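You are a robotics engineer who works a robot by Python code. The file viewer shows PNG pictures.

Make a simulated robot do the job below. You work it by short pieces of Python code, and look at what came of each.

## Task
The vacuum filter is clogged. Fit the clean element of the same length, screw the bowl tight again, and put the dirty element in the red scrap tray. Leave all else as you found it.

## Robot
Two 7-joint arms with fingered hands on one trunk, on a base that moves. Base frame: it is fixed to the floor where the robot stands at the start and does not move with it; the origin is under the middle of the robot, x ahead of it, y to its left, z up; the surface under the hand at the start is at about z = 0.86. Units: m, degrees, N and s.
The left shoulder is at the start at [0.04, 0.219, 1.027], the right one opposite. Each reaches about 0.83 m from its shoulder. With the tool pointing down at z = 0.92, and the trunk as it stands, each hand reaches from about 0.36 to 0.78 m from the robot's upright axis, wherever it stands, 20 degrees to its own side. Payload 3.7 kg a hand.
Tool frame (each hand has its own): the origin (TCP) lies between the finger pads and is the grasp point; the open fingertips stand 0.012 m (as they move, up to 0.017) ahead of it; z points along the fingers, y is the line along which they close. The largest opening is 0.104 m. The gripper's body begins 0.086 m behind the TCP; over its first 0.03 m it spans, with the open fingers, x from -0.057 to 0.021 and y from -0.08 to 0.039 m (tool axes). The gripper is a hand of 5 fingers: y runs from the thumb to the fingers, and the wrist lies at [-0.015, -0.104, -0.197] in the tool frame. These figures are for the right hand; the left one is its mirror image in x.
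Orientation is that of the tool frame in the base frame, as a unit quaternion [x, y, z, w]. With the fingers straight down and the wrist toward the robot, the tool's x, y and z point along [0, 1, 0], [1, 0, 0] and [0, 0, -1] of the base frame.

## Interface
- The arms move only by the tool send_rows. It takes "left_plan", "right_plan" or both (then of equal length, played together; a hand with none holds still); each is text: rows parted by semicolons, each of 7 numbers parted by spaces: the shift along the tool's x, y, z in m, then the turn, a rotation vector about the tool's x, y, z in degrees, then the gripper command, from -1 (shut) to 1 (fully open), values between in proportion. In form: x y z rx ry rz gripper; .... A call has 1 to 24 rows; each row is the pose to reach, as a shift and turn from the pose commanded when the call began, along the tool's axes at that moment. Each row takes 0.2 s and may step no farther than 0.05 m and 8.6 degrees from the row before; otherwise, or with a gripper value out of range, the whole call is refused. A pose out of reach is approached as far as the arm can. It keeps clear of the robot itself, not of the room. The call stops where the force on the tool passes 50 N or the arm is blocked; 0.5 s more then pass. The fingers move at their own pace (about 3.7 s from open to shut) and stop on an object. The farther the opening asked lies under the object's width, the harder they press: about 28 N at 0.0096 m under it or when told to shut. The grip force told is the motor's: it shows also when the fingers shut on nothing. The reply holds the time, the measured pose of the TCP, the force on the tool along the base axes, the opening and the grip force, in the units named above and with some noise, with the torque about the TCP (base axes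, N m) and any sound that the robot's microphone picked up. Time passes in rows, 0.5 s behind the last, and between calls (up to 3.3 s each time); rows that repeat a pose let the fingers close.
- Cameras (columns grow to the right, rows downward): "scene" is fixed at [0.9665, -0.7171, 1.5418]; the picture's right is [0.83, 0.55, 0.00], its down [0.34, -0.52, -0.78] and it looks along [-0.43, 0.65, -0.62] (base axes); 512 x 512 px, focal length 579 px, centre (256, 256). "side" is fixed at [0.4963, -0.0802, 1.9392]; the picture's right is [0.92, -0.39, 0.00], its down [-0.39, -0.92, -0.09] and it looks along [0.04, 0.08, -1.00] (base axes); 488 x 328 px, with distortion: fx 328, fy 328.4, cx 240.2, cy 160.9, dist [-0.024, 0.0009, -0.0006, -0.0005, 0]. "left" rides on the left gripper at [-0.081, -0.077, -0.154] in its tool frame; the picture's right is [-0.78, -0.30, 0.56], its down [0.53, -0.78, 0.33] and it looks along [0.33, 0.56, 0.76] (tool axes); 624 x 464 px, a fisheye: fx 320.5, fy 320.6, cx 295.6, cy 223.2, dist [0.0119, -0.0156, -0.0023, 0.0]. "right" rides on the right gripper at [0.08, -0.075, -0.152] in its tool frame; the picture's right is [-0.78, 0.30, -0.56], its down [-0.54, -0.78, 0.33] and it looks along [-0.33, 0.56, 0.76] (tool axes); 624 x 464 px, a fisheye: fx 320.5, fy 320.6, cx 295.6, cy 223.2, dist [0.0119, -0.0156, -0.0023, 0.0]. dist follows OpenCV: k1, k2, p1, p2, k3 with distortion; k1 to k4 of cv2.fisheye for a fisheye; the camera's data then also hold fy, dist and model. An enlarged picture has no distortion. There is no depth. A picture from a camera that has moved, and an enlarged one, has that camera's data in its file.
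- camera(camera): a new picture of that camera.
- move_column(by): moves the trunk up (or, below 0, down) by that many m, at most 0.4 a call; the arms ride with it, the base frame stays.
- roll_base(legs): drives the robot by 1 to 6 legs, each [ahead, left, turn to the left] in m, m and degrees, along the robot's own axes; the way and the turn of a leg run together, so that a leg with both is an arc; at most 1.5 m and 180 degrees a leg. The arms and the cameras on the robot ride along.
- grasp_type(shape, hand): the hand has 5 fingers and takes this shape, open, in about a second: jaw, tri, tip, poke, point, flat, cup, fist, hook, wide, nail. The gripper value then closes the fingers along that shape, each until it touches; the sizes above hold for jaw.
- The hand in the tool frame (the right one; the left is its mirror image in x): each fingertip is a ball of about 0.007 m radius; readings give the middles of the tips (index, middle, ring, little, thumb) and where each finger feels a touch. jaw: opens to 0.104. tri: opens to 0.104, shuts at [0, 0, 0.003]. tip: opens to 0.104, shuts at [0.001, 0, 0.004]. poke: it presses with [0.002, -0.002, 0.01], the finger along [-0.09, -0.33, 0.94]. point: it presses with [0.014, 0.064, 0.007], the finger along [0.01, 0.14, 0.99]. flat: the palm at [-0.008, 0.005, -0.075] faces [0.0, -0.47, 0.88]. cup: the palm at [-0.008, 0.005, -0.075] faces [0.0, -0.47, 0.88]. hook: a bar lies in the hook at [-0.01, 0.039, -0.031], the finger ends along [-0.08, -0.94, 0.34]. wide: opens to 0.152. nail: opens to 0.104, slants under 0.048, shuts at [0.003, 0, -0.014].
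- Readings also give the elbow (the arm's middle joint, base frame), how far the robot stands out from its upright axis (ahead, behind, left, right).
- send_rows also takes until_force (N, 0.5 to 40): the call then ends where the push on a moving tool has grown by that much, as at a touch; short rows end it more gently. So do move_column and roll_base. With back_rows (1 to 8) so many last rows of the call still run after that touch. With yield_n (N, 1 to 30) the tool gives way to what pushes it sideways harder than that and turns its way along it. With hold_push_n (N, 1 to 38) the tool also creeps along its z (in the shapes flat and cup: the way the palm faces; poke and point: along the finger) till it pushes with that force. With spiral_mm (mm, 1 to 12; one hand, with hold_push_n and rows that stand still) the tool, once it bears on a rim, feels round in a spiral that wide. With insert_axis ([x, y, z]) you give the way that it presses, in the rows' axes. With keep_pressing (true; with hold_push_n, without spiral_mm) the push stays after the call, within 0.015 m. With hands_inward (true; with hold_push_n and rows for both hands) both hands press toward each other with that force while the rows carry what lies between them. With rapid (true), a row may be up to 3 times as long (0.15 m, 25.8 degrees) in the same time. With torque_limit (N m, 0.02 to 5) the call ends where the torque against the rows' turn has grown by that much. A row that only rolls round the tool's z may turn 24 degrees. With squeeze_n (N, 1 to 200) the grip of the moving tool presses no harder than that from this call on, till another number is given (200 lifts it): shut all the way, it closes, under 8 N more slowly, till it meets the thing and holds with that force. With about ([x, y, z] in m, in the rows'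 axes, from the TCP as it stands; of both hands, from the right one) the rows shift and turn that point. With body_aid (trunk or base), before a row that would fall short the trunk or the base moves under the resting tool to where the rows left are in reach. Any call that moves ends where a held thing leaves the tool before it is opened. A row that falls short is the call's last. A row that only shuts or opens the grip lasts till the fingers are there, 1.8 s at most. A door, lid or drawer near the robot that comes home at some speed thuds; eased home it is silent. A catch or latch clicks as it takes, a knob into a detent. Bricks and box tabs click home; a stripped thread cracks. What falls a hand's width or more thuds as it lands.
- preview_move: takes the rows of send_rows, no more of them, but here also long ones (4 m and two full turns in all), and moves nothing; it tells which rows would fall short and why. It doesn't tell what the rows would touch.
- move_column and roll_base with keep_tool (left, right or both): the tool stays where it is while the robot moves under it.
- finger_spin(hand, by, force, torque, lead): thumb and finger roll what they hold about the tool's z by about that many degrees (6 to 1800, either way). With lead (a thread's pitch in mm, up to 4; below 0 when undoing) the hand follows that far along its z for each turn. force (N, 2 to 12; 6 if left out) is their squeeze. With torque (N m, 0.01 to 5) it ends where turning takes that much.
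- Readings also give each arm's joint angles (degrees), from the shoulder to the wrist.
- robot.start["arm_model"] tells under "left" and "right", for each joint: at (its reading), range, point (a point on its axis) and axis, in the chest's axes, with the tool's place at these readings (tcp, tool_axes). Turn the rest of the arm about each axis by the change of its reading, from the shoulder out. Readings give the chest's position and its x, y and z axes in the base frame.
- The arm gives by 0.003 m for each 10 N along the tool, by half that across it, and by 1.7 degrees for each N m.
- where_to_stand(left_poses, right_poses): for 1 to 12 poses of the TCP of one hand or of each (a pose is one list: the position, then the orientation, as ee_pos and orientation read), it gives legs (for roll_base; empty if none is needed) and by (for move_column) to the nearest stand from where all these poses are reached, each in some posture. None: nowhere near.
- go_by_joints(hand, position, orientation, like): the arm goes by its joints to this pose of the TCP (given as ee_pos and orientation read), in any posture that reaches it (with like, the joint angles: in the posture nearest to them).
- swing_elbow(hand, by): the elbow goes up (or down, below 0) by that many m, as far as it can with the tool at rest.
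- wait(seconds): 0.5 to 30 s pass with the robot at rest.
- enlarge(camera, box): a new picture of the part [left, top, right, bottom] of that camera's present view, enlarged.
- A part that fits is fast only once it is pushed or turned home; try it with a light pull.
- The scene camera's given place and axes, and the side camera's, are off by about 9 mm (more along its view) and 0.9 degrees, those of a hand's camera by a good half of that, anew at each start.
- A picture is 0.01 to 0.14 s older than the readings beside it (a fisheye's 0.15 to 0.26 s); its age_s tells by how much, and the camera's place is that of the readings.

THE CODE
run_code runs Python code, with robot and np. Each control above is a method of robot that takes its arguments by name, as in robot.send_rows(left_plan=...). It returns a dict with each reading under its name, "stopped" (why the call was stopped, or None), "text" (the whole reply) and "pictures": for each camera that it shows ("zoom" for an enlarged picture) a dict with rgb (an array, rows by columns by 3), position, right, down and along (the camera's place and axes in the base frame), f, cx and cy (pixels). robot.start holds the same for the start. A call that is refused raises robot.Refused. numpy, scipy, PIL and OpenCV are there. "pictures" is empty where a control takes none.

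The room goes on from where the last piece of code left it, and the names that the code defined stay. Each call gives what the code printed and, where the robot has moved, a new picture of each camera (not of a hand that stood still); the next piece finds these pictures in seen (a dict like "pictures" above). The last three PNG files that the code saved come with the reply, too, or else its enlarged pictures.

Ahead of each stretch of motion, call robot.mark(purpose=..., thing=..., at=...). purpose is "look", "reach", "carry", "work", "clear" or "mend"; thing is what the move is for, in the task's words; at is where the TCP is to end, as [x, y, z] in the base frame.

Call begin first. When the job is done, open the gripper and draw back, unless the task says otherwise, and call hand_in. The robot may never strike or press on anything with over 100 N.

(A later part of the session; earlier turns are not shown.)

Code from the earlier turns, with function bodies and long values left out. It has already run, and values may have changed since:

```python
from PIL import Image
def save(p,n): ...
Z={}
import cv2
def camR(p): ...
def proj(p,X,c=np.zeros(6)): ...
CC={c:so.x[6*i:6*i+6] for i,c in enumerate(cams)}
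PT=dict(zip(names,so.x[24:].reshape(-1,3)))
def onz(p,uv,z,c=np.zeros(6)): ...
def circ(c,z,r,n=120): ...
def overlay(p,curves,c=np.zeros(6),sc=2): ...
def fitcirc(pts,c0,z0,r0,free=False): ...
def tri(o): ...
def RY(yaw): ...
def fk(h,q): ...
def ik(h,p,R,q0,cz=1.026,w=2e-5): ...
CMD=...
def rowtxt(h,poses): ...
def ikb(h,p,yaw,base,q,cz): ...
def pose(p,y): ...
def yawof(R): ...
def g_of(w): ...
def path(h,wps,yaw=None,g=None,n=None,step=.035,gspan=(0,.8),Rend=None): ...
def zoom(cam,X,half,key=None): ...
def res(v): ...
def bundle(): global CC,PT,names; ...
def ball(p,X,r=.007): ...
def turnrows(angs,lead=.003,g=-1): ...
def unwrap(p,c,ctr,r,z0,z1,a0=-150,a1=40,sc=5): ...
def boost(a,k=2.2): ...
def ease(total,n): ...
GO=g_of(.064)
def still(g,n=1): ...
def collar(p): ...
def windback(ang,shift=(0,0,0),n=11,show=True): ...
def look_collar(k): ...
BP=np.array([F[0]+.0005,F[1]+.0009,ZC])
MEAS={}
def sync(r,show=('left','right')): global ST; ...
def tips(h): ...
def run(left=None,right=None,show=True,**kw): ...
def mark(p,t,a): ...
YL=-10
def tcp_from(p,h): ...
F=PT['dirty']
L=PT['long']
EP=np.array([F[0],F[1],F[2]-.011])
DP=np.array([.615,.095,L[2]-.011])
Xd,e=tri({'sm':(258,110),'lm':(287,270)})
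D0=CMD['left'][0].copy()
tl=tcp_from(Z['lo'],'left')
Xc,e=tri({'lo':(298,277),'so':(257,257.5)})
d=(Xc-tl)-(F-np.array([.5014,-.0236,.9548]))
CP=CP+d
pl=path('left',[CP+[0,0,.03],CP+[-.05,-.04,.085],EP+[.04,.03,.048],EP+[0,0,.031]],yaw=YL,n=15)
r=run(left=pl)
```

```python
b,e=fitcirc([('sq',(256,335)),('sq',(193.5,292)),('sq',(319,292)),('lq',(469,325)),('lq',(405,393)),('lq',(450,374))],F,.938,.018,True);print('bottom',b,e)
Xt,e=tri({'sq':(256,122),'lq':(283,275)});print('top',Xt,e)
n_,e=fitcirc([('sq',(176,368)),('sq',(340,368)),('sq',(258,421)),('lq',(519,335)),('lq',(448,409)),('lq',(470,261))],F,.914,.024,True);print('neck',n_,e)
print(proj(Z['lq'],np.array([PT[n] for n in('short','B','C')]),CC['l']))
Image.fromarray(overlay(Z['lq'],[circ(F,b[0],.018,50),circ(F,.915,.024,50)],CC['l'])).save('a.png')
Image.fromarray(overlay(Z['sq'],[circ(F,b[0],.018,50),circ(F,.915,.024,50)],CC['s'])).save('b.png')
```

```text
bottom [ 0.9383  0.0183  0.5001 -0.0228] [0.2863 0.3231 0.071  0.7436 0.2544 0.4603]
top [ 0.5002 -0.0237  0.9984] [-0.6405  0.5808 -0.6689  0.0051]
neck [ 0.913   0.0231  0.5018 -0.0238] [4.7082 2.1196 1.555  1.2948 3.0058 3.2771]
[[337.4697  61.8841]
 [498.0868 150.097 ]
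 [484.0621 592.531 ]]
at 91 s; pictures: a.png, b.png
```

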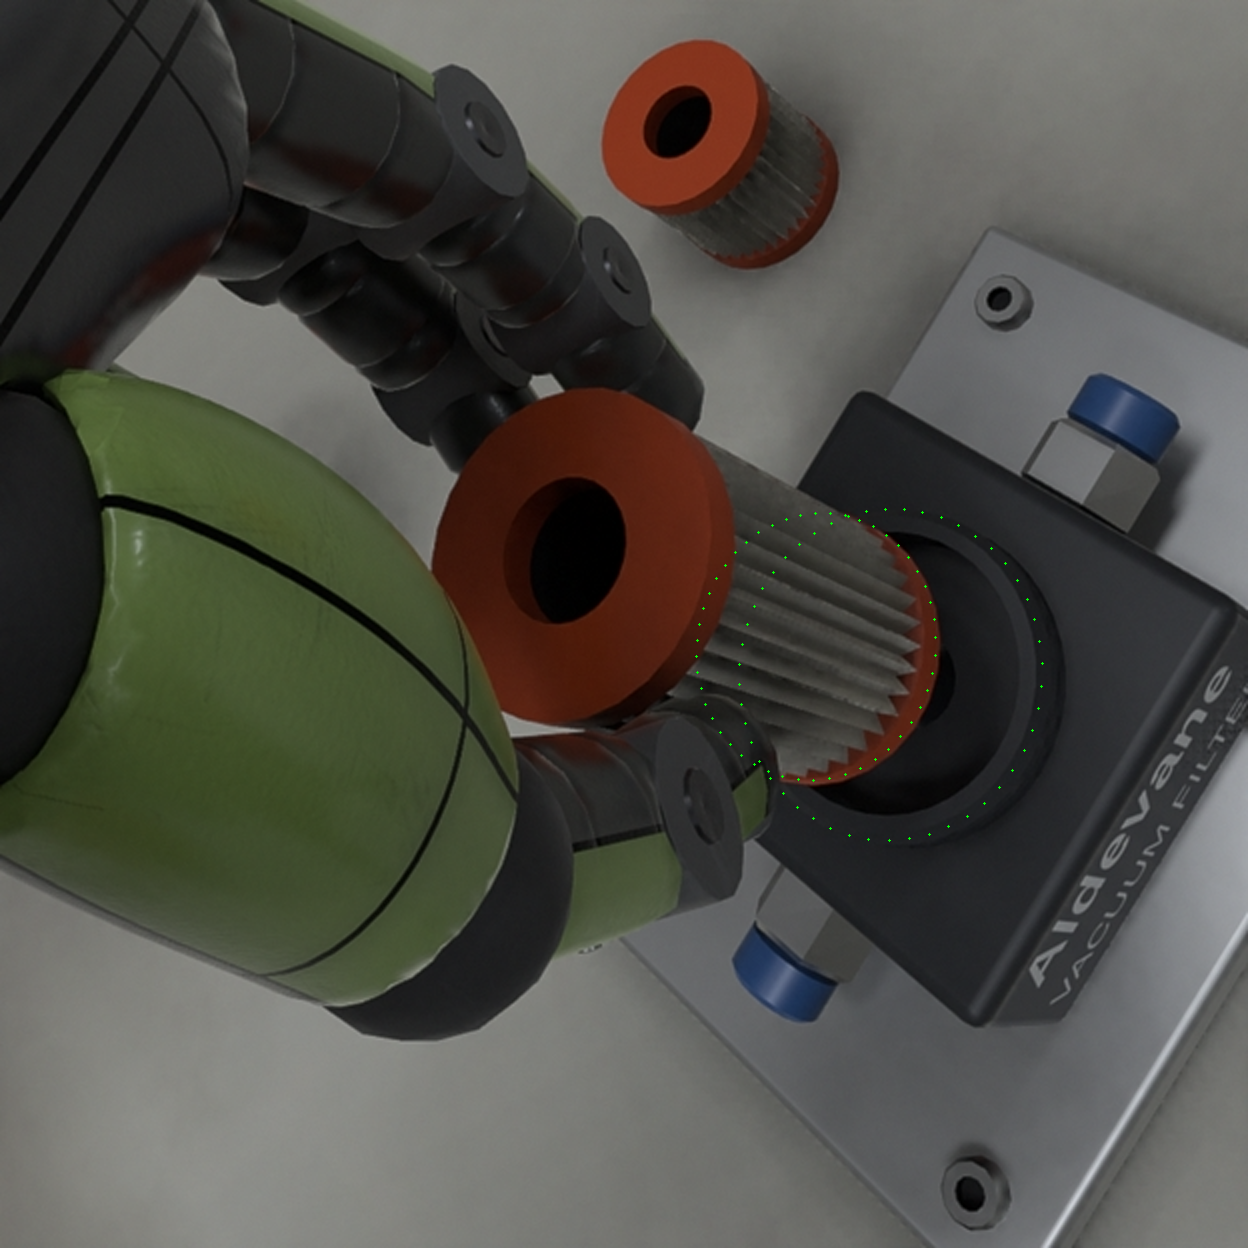

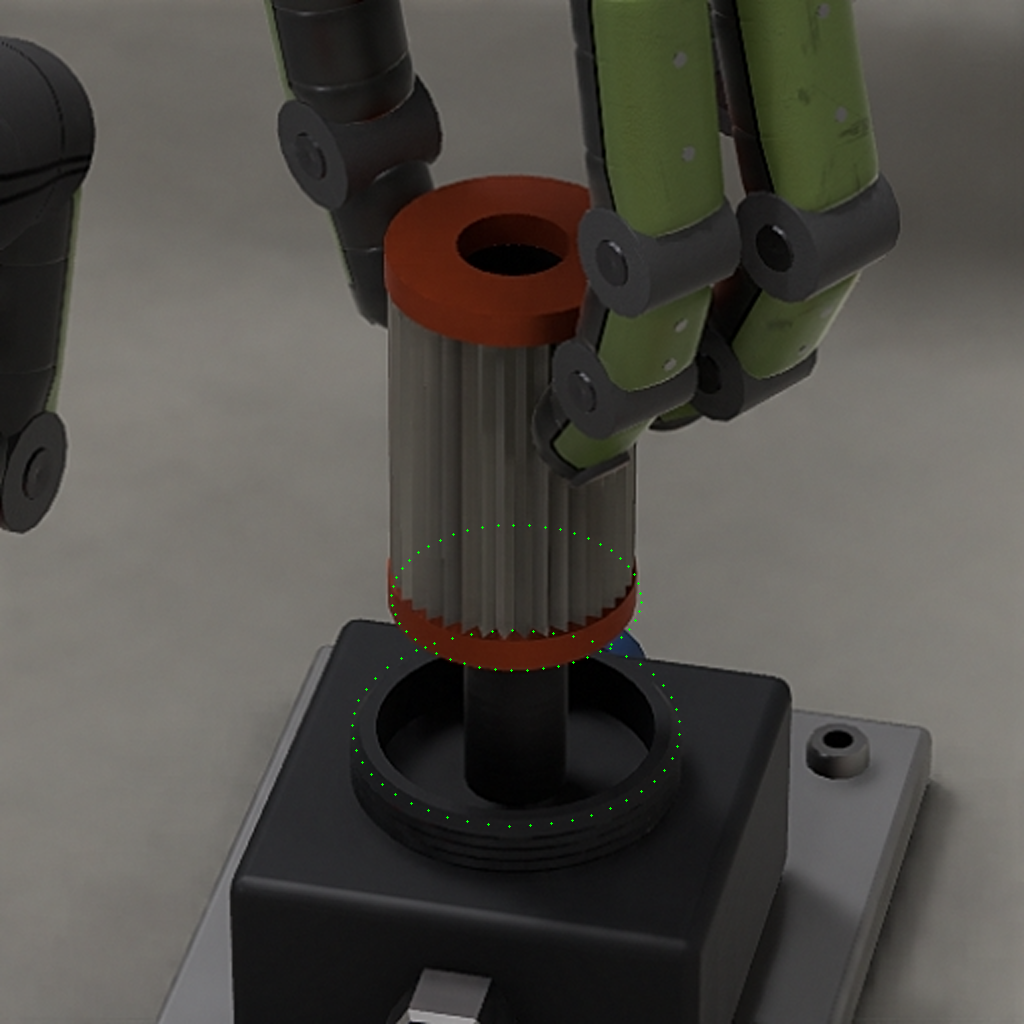

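```python
p0=CMD['left'][0]+[.0006,0,0]
mark('work','clean element',p0-[0,0,.032])
pl=[(p0-[0,0,dz],RY(YL),-1) for dz in(.003,.006,.009,.013,.018,.023,.027,.030,.032,.0335,.035)]
r=run(left=pl,until_force=6)
zoom('left',CMD['left'][0],110,'lr');zoom('scene',F+[0,0,-.01],55,'sr');print(tcp_from(Z['lr'],'left'))
```

```text
time_s: 93.3
left_ee_pos: [0.5013, -0.0231, 0.9531]
left_orientation: [0.767, 0.642, 0.0, 0.0]
left_wrist_force: [-0.6, -0.2, 5.1]
left_wrist_torque: [0.01, -0.01, -0.04]
left_width: 0.0258
left_gripper_force: 13.7
left_shape: tri
left_fingertips: [[-0.0085, 0.0196, 0.0043], [0.0078, 0.0183, 0.0045], [0.0249, -0.0039, -0.0644], [0.0376, -0.006, -0.0712], [-0.0008, -0.0239, 0.0031]]
left_touch: [[-0.0068, 0.015, 0.0038], [0.0046, 0.0151, 0.0035], -, -, [-0.0003, -0.0196, 0.0038]]
left_joint angles: [87.2, 22.7, -84.0, 119.1, 53.0, -92.1, 83.6]
left_elbow: [0.4112, 0.3014, 1.1229]
left joints allow a turn about the tool's z of: [230.0, -130.0]
--
[ 0.502  -0.0249  0.9541]
at 93 s; pictures: scene, left, side, lr.png, sr.png
```

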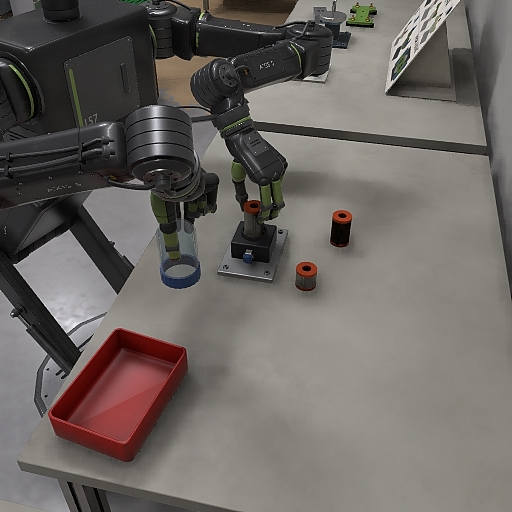

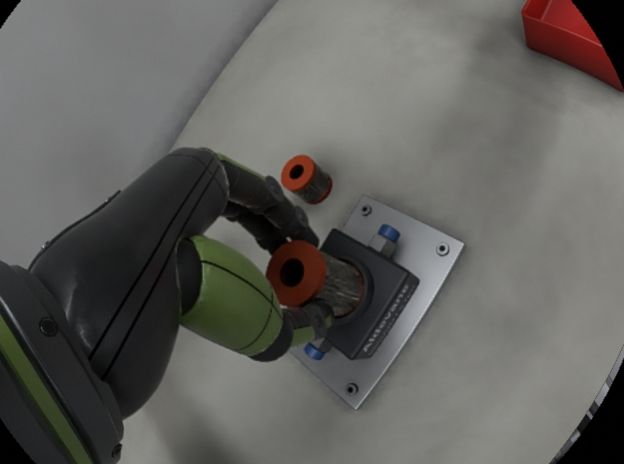

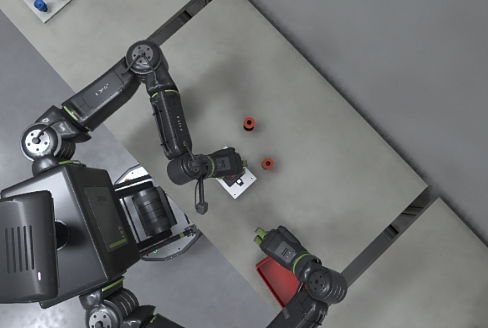

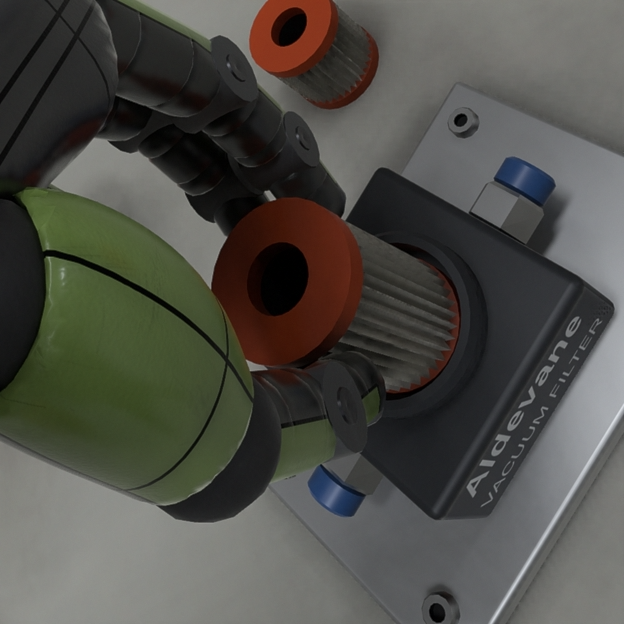

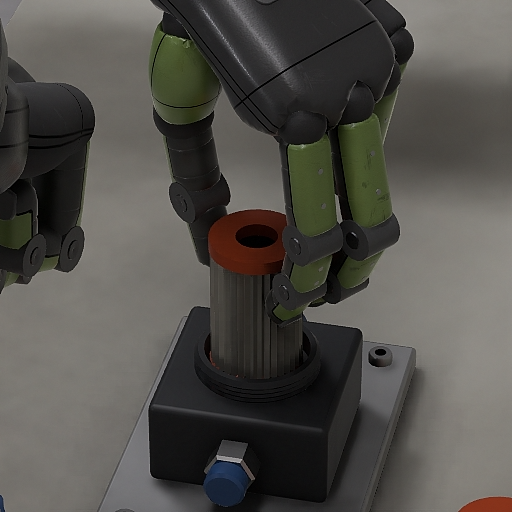

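```python
LP=np.array([.50,.34,1.05]);p0=CMD['left'][0].copy()
mark('clear','clean element',LP)
r=run(left=still(g_of(.056)),show=False)
pl=path('left',[p0+[0,0,.036],p0+[0,.035,.062],LP],yaw=0,g=g_of(.08),gspan=(.3,.9),n=14)
pr=path('right',[BP+[0,0,.068]],yaw=130,n=10)
pr=[(CMD['right'][0],CMD['right'][1],-1)]*6+pr;pl=pl+[pl[-1]]*2
pv=robot.preview_move(left_plan=rowtxt('left',pl),right_plan=rowtxt('right',pr))['text'];print(pv)
assert 'every row' in pv
mark('carry','bowl',BP)
r=run(left=pl,right=pr)
zoom('right',CMD['right'][0],110,'rs');zoom('scene',F+[0,0,.015],55,'ss');print(tcp_from(Z['rs'],'right'),tcp_from(Z['ri'],'right'))
```

```text
every row is in reach
left fingertips at the last pose, as now bent (base frame): [[0.536, 0.333, 1.045], [0.537, 0.349, 1.045], [0.494, 0.366, 1.105], [0.493, 0.378, 1.111], [0.465, 0.341, 1.046]]
right fingertips at the last pose, as now bent (base frame): [[0.475, -0.007, 1.044], [0.488, 0.004, 1.044], [0.522, -0.011, 1.113], [0.532, -0.005, 1.119], [0.522, -0.048, 1.045]]
time_s: 99.5
left_ee_pos: [0.5023, 0.34, 1.0475]
left_orientation: [0.707, 0.707, -0.001, 0.0]
left_wrist_force: [-0.3, -0.3, 0.7]
left_wrist_torque: [0.05, -0.02, -0.01]
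left_width: 0.0804
left_gripper_force: 0.0
left_shape: tri
left_fingertips: [[-0.0099, 0.0466, 0.004], [0.0087, 0.0471, 0.0039], [0.0246, -0.0071, -0.0542], [0.0371, -0.0081, -0.0617], [0.0008, -0.0472, 0.0022]]
left_joint angles: [88.4, 82.6, -65.2, 119.7, 79.1, -80.4, 36.9]
left_elbow: [0.1669, 0.5111, 1.1441]
right_ee_pos: [0.5004, -0.0234, 1.0481]
right_orientation: [-0.343, 0.939, 0.002, 0.0]
right_wrist_force: [0.6, 0.2, 0.0]
right_wrist_torque: [0.0, 0.01, -0.01]
right_width: 0.0406
right_gripper_force: 25.1
right_shape: tri
right_fingertips: [[0.0074, 0.0309, 0.0042], [-0.009, 0.0291, 0.0037], [-0.0243, -0.0038, -0.0651], [-0.0375, -0.0049, -0.0716], [-0.0012, -0.0321, 0.0041]]
right_touch: [[0.0079, 0.0265, 0.0039], [-0.0077, 0.0252, 0.0039], -, -, [-0.0004, -0.027, 0.0028]]
right_joint angles: [99.7, 20.5, -84.3, 77.9, 132.0, -87.5, -69.0]
right_elbow: [0.4091, -0.3284, 1.1916]
left joints allow a turn about the tool's z of: [190.0, -150.0]
right joints allow a turn about the tool's z of: [250.0, -90.0]
--
[ 0.5007 -0.0238  1.0478] [ 0.5009 -0.0219  0.9801]
at 100 s; pictures: scene, right, left, side, rs.png, ss.png
```

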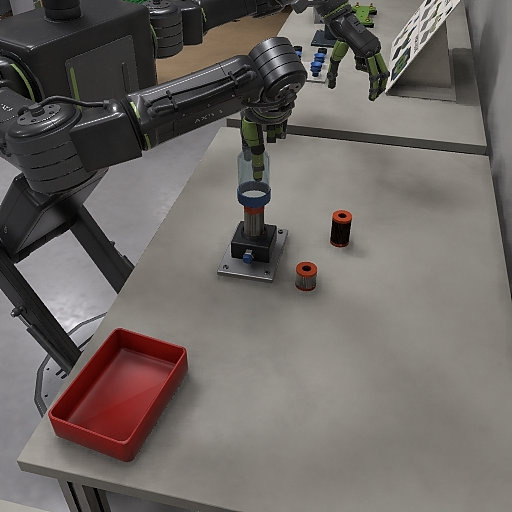

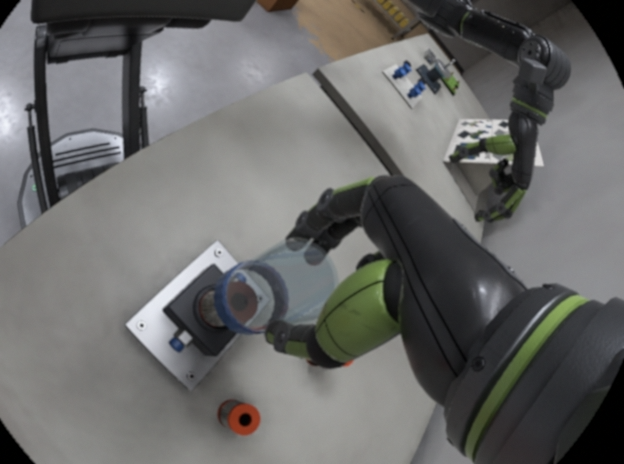

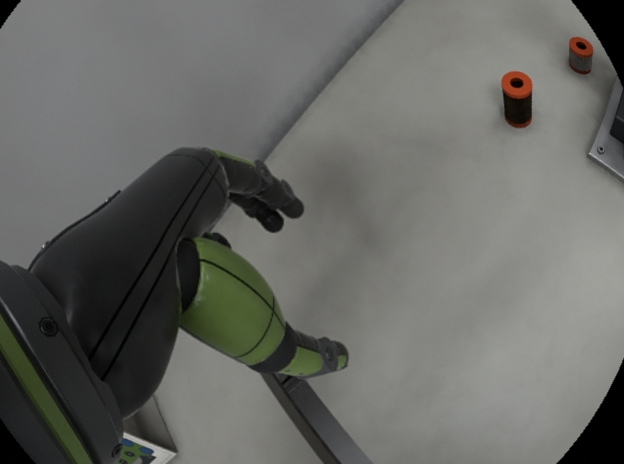

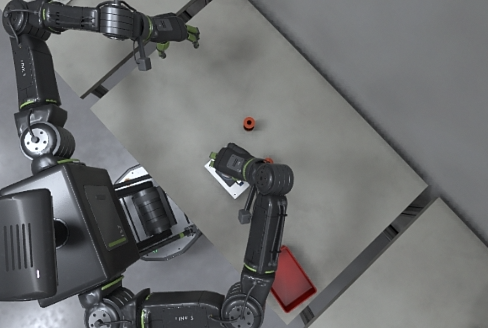

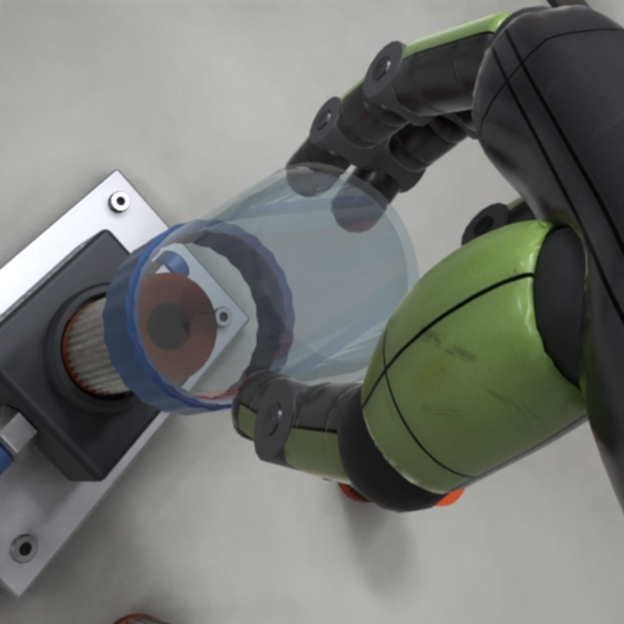

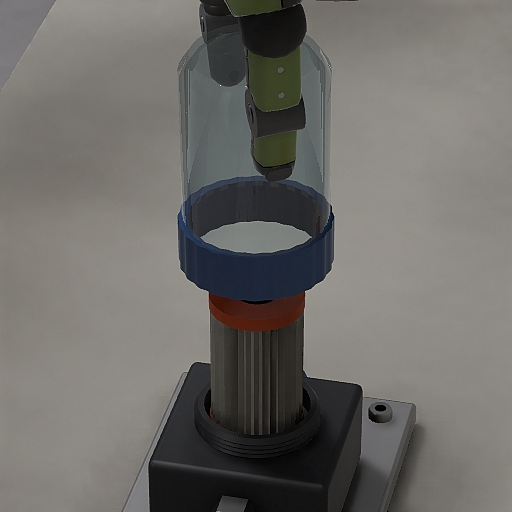

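```python
def warp(a,b):
    A,B=Z[a],Z[b];s=B['f']/A['f'];M=np.array([[s,0,B['cx']-s*A['cx']],[0,s,B['cy']-s*A['cy']]])
    return cv2.warpAffine(A['rgb'],M,B['rgb'].shape[1::-1])
w=warp('ri','rs')
def bluemask(a): a=a.astype(float);return (a[...,2]-a[...,0])/(a.sum(2)+1)>.13
for im in(w,Z['rs']['rgb']):
    m=bluemask(im);m[:,:90]=0;m[430:]=0;m[:200]=0;m[:,215:]=0;ys,xs=np.where(m);print(xs.min(),ys.min(),ys.max())
b,e=fitcirc([('ss',(256,300)),('ss',(178,255)),('ss',(334,255)),('rs',(103,322)),('rs',(150,406))],F,.984,.028,True);print(b,e,F)
Image.fromarray((w//2+Z['rs']['rgb']//2)).save('a.png')
```

```text
107 222 415
104 225 409
[ 0.9827  0.0289  0.5005 -0.0243] [1.0236 1.645  0.5434 2.0435 0.5901] [ 0.5007 -0.0229  0.9664]
at 100 s; pictures: a.png
```

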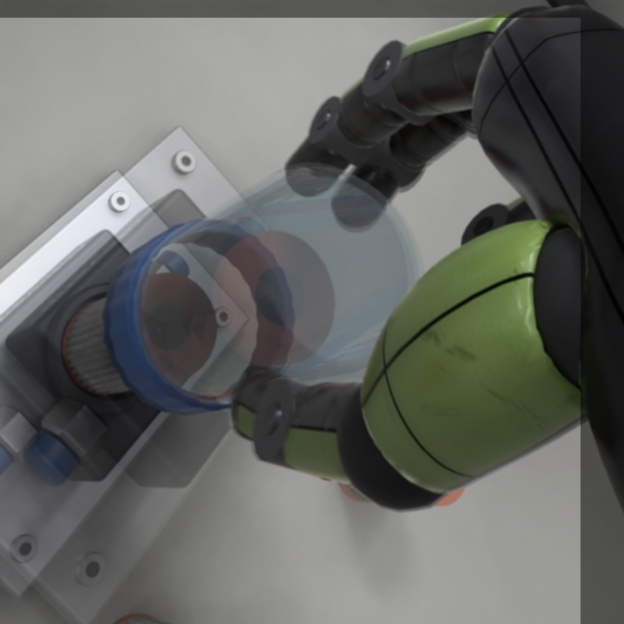

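```python
B1=BP+[.0002,.0006,0]
r=run(right=path('right',[B1+[0,0,.005]],yaw=130,n=7),show=False);assert not r['stopped']
r=run(right=[(B1+[0,0,dz],RY(130),-1) for dz in(.003,.0015,0,-.001,-.002,-.003,-.004,-.005)],until_force=5)
look_collar('st');zoom('right',F,110,'rt');print(tcp_from(Z['rt'],'right'))
```

```text
time_s: 103.7
right_ee_pos: [0.5017, -0.0222, 0.9776]
right_orientation: [-0.342, 0.94, 0.002, 0.0]
right_wrist_force: [2.8, 1.5, 0.5]
right_wrist_torque: [0.09, 0.04, 0.04]
right_width: 0.0405
right_gripper_force: 25.4
right_shape: tri
right_fingertips: [[0.0076, 0.0297, 0.0041], [-0.009, 0.0291, 0.0037], [-0.0243, -0.0038, -0.0651], [-0.0375, -0.0049, -0.0716], [-0.0012, -0.0321, 0.0041]]
right_touch: [[0.0079, 0.0251, 0.0043], [-0.0075, 0.0254, 0.0039], -, -, [0.0001, -0.0263, 0.003]]
right_joint angles: [94.1, 21.8, -88.6, 81.2, 128.6, -80.9, -72.4]
right_elbow: [0.4137, -0.3384, 1.1557]
right joints allow a turn about the tool's z of: [250.0, -110.0]
stopped in row 8 (right hand): the force on the tool changed by as much as was asked; the commanded pose now lies on the row's line, as far along as the tool got
--
resync right stopped in row 8 (right hand): the force on the tool changed by as much as was asked; the commanded pose now lies on the row's line, as far along as the tool got
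st (np.float64(0.9124000000000001), np.float64(0.9314))
[ 0.5023 -0.0234  0.9774]
at 104 s; pictures: scene, right, side, st.png, rt.png
```

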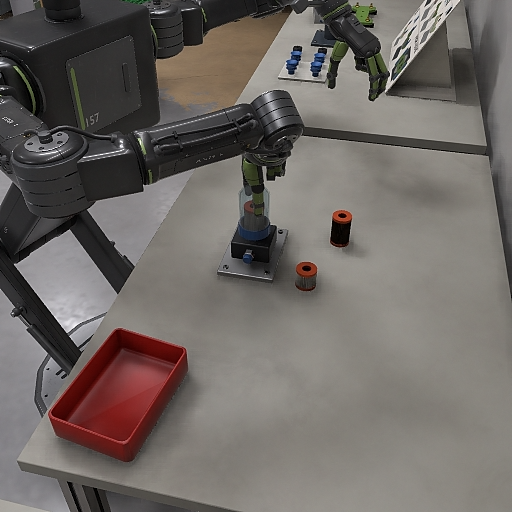

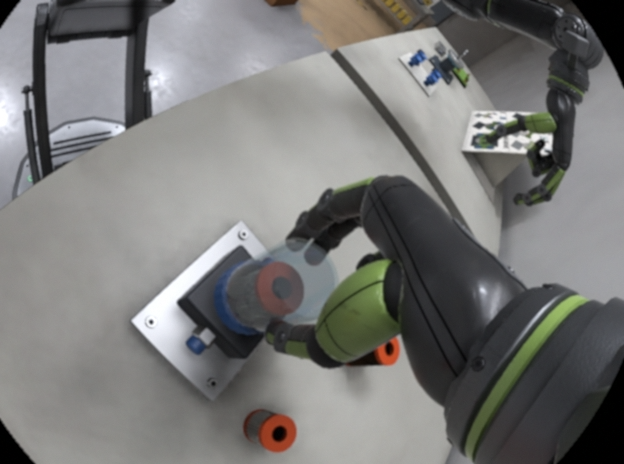

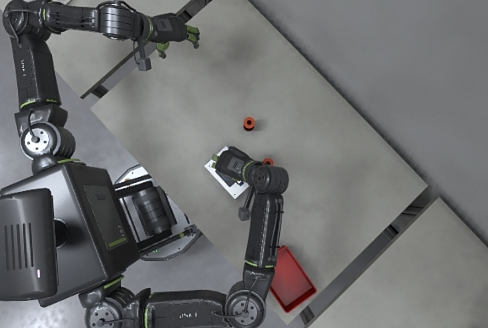

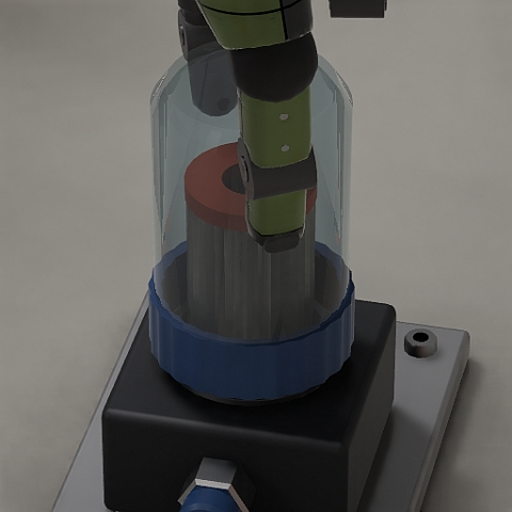

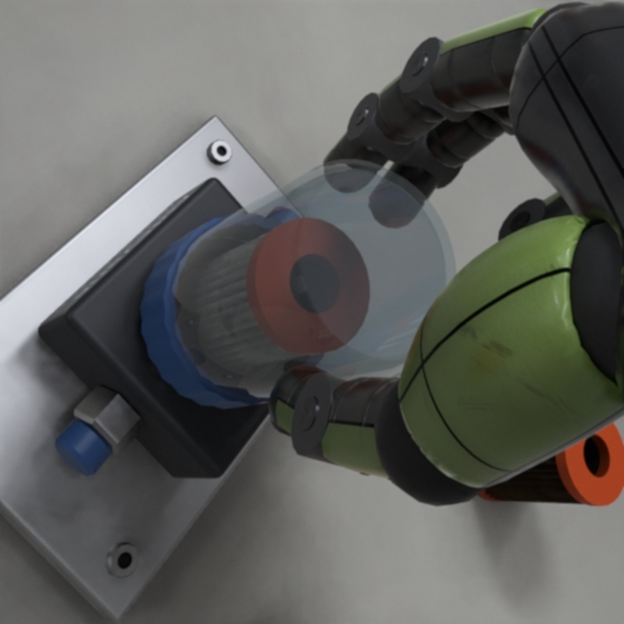

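```python
mark('work','bowl',BP-[0,0,.007])
an=ease(180,16)
rows='0 0 0.001 0 0 0 -1; '+'; '.join('0 0 %.5f 0 0 %.2f -1'%(.0013+.002*a/360,a) for a in an)
r=run(right=rows,about=[.0005,0,0],torque_limit=.35)
look_collar('su');zoom('right',F,110,'ru');print(tcp_from(Z['ru'],'right'))
```

```text
time_s: 107.5
right_ee_pos: [0.4989, -0.0263, 0.9785]
right_orientation: [0.939, 0.345, 0.002, 0.0]
right_wrist_force: [-1.1, -0.9, 2.1]
right_wrist_torque: [-0.06, -0.07, 0.01]
right_width: 0.0405
right_gripper_force: 25.1
right_shape: tri
right_fingertips: [[0.0076, 0.0297, 0.0041], [-0.009, 0.0291, 0.0037], [-0.0243, -0.0038, -0.0651], [-0.0375, -0.0049, -0.0716], [-0.0003, -0.0317, 0.0026]]
right_touch: [[0.0077, 0.0262, 0.0044], [-0.0082, 0.0257, 0.0044], -, -, [-0.0002, -0.0275, 0.0023]]
right_joint angles: [117.2, 2.4, -109.6, 101.4, 91.4, -97.6, 142.2]
right_elbow: [0.3974, -0.2348, 1.273]
right joints allow a turn about the tool's z of: [70.0, -290.0]
--
su (np.float64(0.911), np.float64(0.9304))
[ 0.4996 -0.0242  0.9766]
at 108 s; pictures: scene, right, side, su.png, ru.png
```

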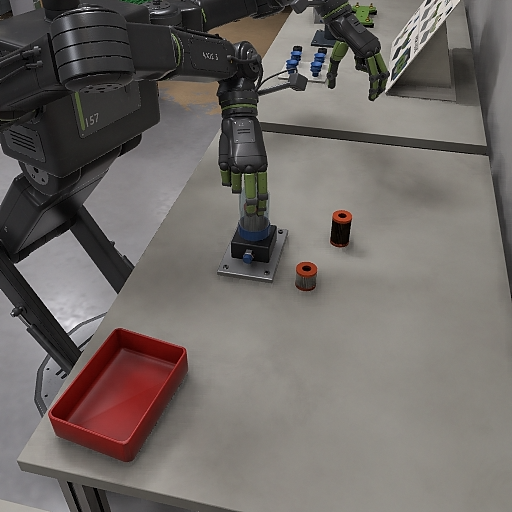

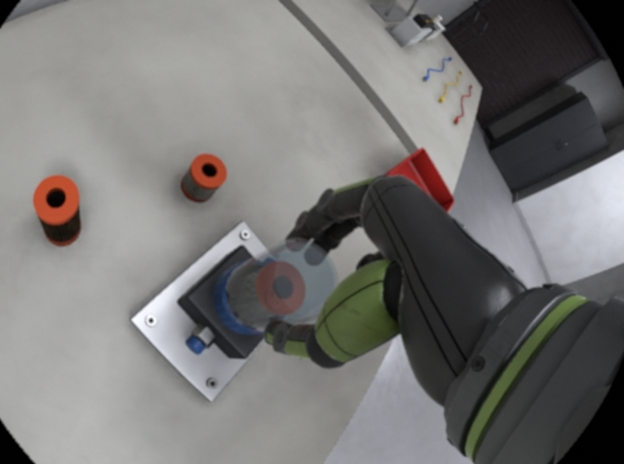

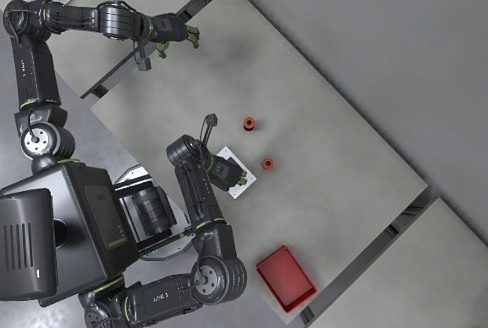

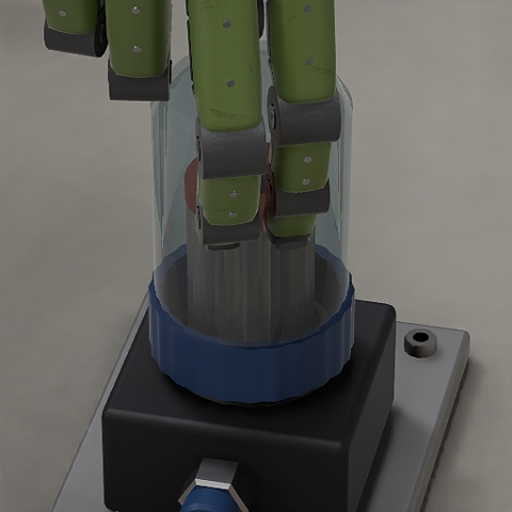

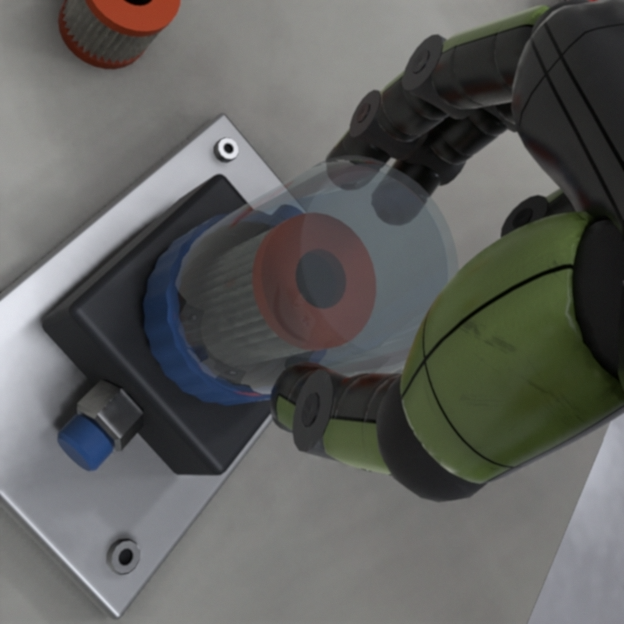

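```python
CMD['right']=(np.array([BP[0]-.0006,BP[1],.9752]),RY(-50))
for i in range(3):
    r=windback(-180,(.0006 if i==0 else 0,0,0),show=False)
    if r['stopped'] or not .035<r['right_width']<.05: print(r['text']);break
    r=run(right=turnrows(ease(180,14),.002),torque_limit=.35,show=False)
    print(r['stopped'],r['right_wrist_force'],r['right_wrist_torque'],r['right_ee_pos'],[l for l in r['text'].split('\n') if 'sound' in l or 'hear' in l])
    look_collar('sv%d'%i)
    if r['stopped']:break
```

```text
None [1.9, 0.0, -0.8] [0.0, -0.02, 0.03] [0.5007, -0.0244, 0.9748] []
sv0 (np.float64(0.9102), np.float64(0.9294))
None [-0.4, 0.0, 0.5] [-0.03, -0.02, 0.08] [0.5006, -0.025, 0.9745] []
sv1 (np.float64(0.9086000000000001), np.float64(0.9092))
None [1.4, 0.2, -0.2] [0.0, -0.01, 0.03] [0.4999, -0.0252, 0.973] []
sv2 (np.float64(0.9076000000000001), np.float64(0.927))
at 132 s; pictures: scene, right, side, sv0.png, sv1.png, sv2.png
```

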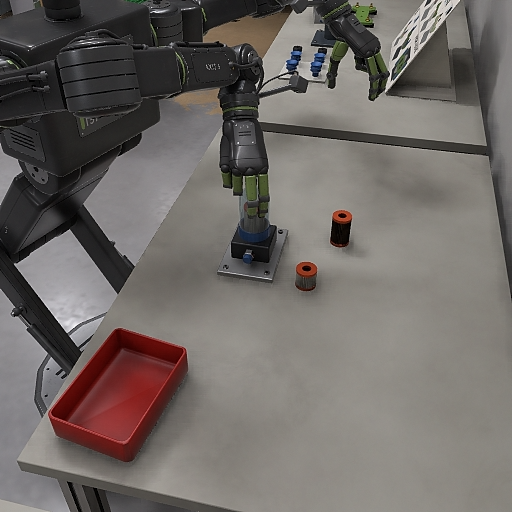

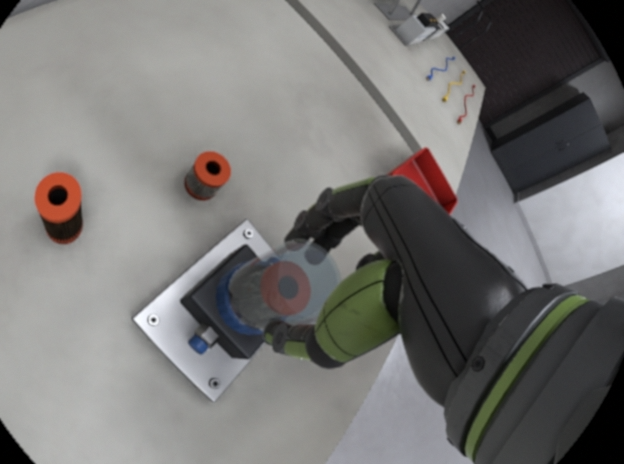

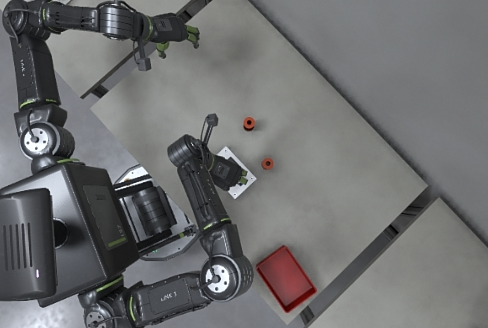

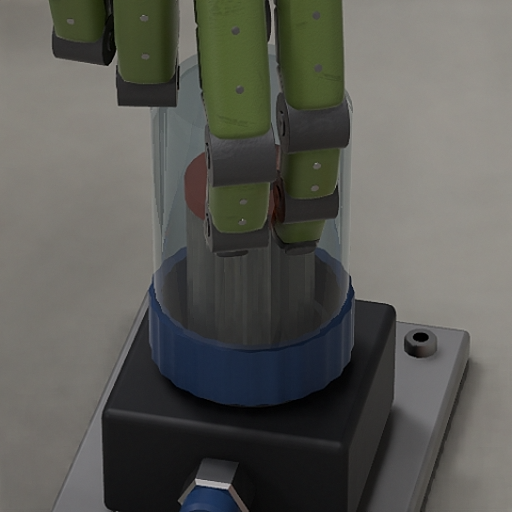

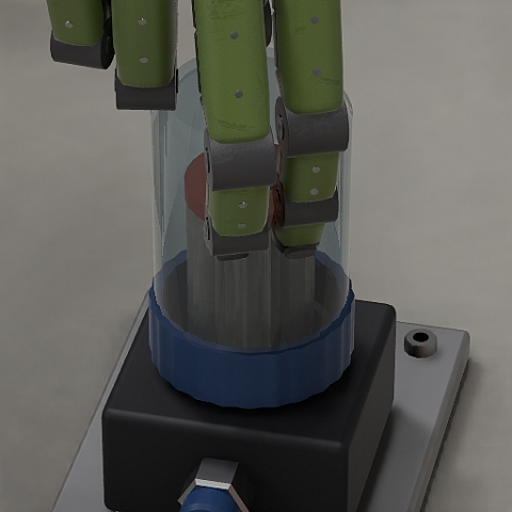

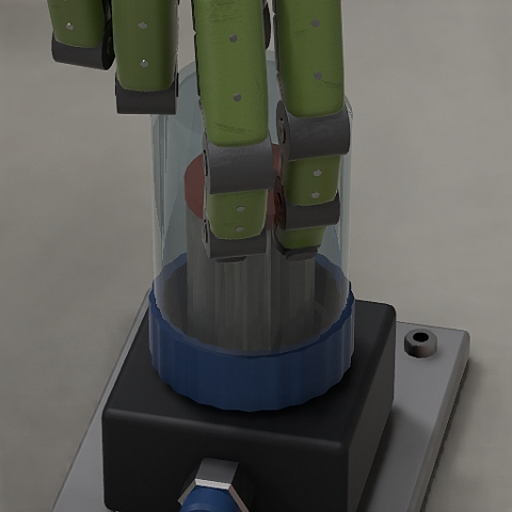

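```python
pv=robot.preview_move(right_plan=turnrows(ease(-195,12),0,GO))['text'];print(pv)
WB=195 if 'every row' in pv else 180
r=windback(-WB,n=12,show=False);print(r['stopped'],r['right_width'],yawof(MEAS['right'][1]),r['right_wrist_torque'])
assert not r['stopped']
Y0=yawof(MEAS['right'][1])
an=np.cumsum([8,13,16,16,16,16,16,14,12,10,8,7,6,5,5,5,5,5,5,5,4,4,4,4]);print(an[-1])
r=run(right=turnrows(an,.002),torque_limit=.33)
print('turned',Y0-yawof(MEAS['right'][1]))
look_collar('sw')
Image.fromarray(boost(np.vstack([unwrap(Z[k],CC['s'],F,.028,.90,.935) for k in('s3','sb','sv2','sw')]))).save('a.png')
```

```text
every row is in reach
right fingertips at the last pose, as now bent (base frame): [[0.47, -0.014, 0.969], [0.482, 0.0, 0.969], [0.518, -0.005, 1.038], [0.526, 0.003, 1.044], [0.526, -0.042, 0.97]]
None 0.043 144.92450129605703 [-0.05, -0.06, -0.06]
209
time_s: 142.7
right_ee_pos: [0.4998, -0.0241, 0.9717]
right_orientation: [0.974, 0.226, 0.0, 0.001]
right_wrist_force: [1.8, -0.1, 0.2]
right_wrist_torque: [0.01, 0.04, 0.07]
right_width: 0.0421
right_gripper_force: 24.8
right_shape: tri
right_fingertips: [[0.0092, 0.0303, 0.0042], [-0.0083, 0.0294, 0.0041], [-0.025, -0.004, -0.0656], [-0.037, -0.005, -0.0715], [0.0011, -0.0317, 0.0032]]
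right_touch: [[0.0081, 0.0266, 0.0035], [-0.0079, 0.0252, 0.0038], -, -, [-0.0004, -0.0275, 0.0027]]
right_joint angles: [113.6, -0.3, -108.4, 94.3, 95.7, -103.9, 151.6]
right_elbow: [0.4046, -0.2173, 1.2557]
right joints allow a turn about the tool's z of: [60.0, -300.0]
--
turned 208.79780139098258
sw (np.float64(0.9066000000000001), np.float64(0.9262))
at 143 s; pictures: scene, right, side, sw.png, a.png
```

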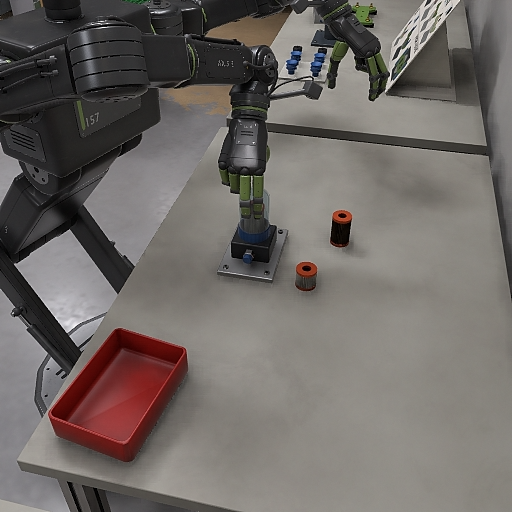

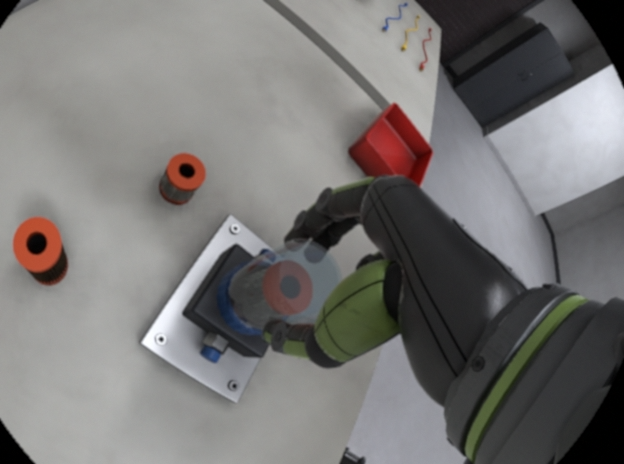

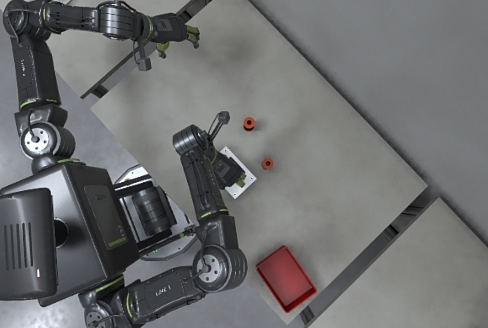

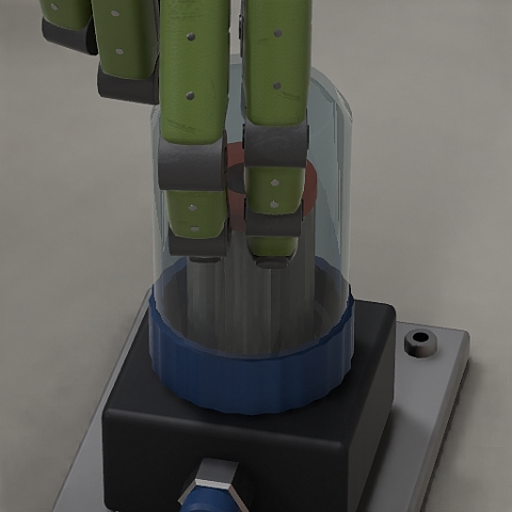

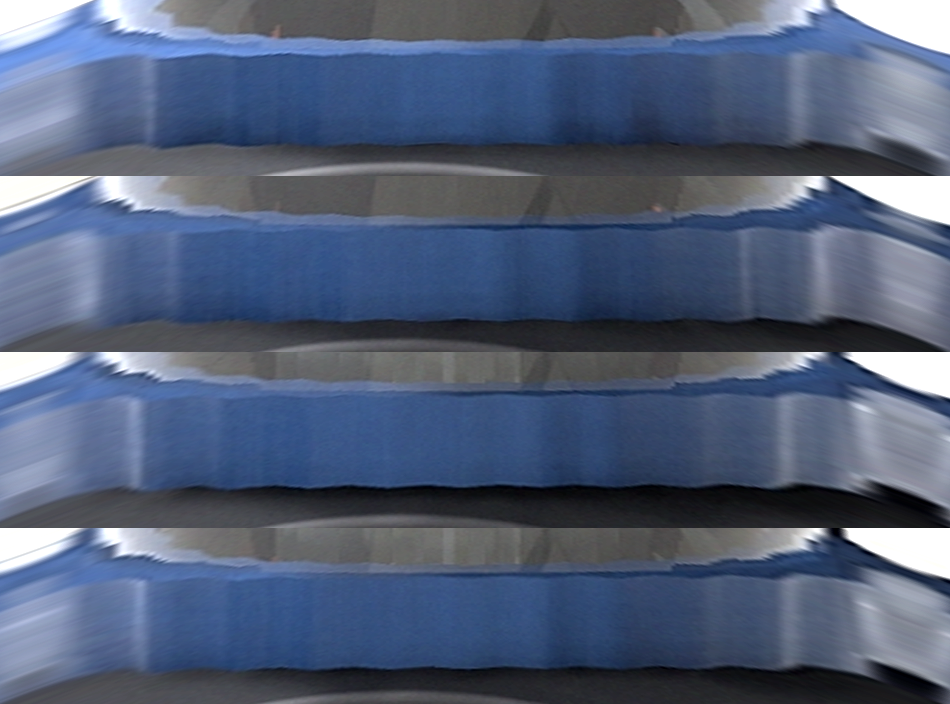

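```python
for k in('s3','sb','sc','sv2','sw'):print(k,collar(Z[k]))
r=windback(-195,(.0003,0,0),n=12,show=False);print(r['stopped'],r['right_width'],yawof(MEAS['right'][1]),r['right_wrist_torque'])
assert not r['stopped']
Y0=yawof(MEAS['right'][1])
an=np.cumsum([8,13,15,15,15,14,12,10,9,8,7,6,5,5,5,5,4,4,4,4,4,4,4,4]);print(an[-1])
r=run(right=turnrows(an,.002),torque_limit=.33)
print('turned',Y0-yawof(MEAS['right'][1]))
look_collar('sx')
Image.fromarray(boost(np.vstack([unwrap(Z[k],CC['s'],F,.028,.90,.935) for k in('s3','sb','sw','sx')]))).save('a.png')
```

```text
s3 (np.float64(0.9062), np.float64(0.9262))
sb (np.float64(0.906), np.float64(0.9254))
sc (np.float64(0.9066000000000001), np.float64(0.9262))
sv2 (np.float64(0.9076000000000001), np.float64(0.927))
sw (np.float64(0.9066000000000001), np.float64(0.9262))
None 0.044 130.96468026865153 [-0.08, -0.03, -0.02]
184
time_s: 152.5
right_ee_pos: [0.5007, -0.0224, 0.9713]
right_orientation: [0.811, 0.586, 0.001, -0.001]
right_wrist_force: [1.8, 0.4, 0.8]
right_wrist_torque: [-0.03, -0.04, 0.32]
right_width: 0.0416
right_gripper_force: 25.0
right_shape: tri
right_fingertips: [[0.0084, 0.0302, 0.0033], [-0.0087, 0.0303, 0.0038], [-0.0246, -0.0048, -0.0657], [-0.0372, -0.0065, -0.0708], [-0.0014, -0.0324, 0.0029]]
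right_touch: [[0.0079, 0.0266, 0.0039], [-0.0073, 0.0259, 0.0046], -, -, [-0.0007, -0.027, 0.0031]]
right_joint angles: [115.0, 11.9, -107.4, 113.9, 74.9, -87.2, 120.3]
right_elbow: [0.3984, -0.2895, 1.2626]
right joints allow a turn about the tool's z of: [100.0, -260.0]
stopped in row 17 (right hand): the torque grew by the amount asked; the commanded pose is now the measured one
--
resync right stopped in row 17 (right hand): the torque grew by the amount asked; the commanded pose is now the measured one
turned 149.26354809986753
sx (np.float64(0.906), np.float64(0.9254))
at 152 s; pictures: scene, right, side, sx.png, a.png
```

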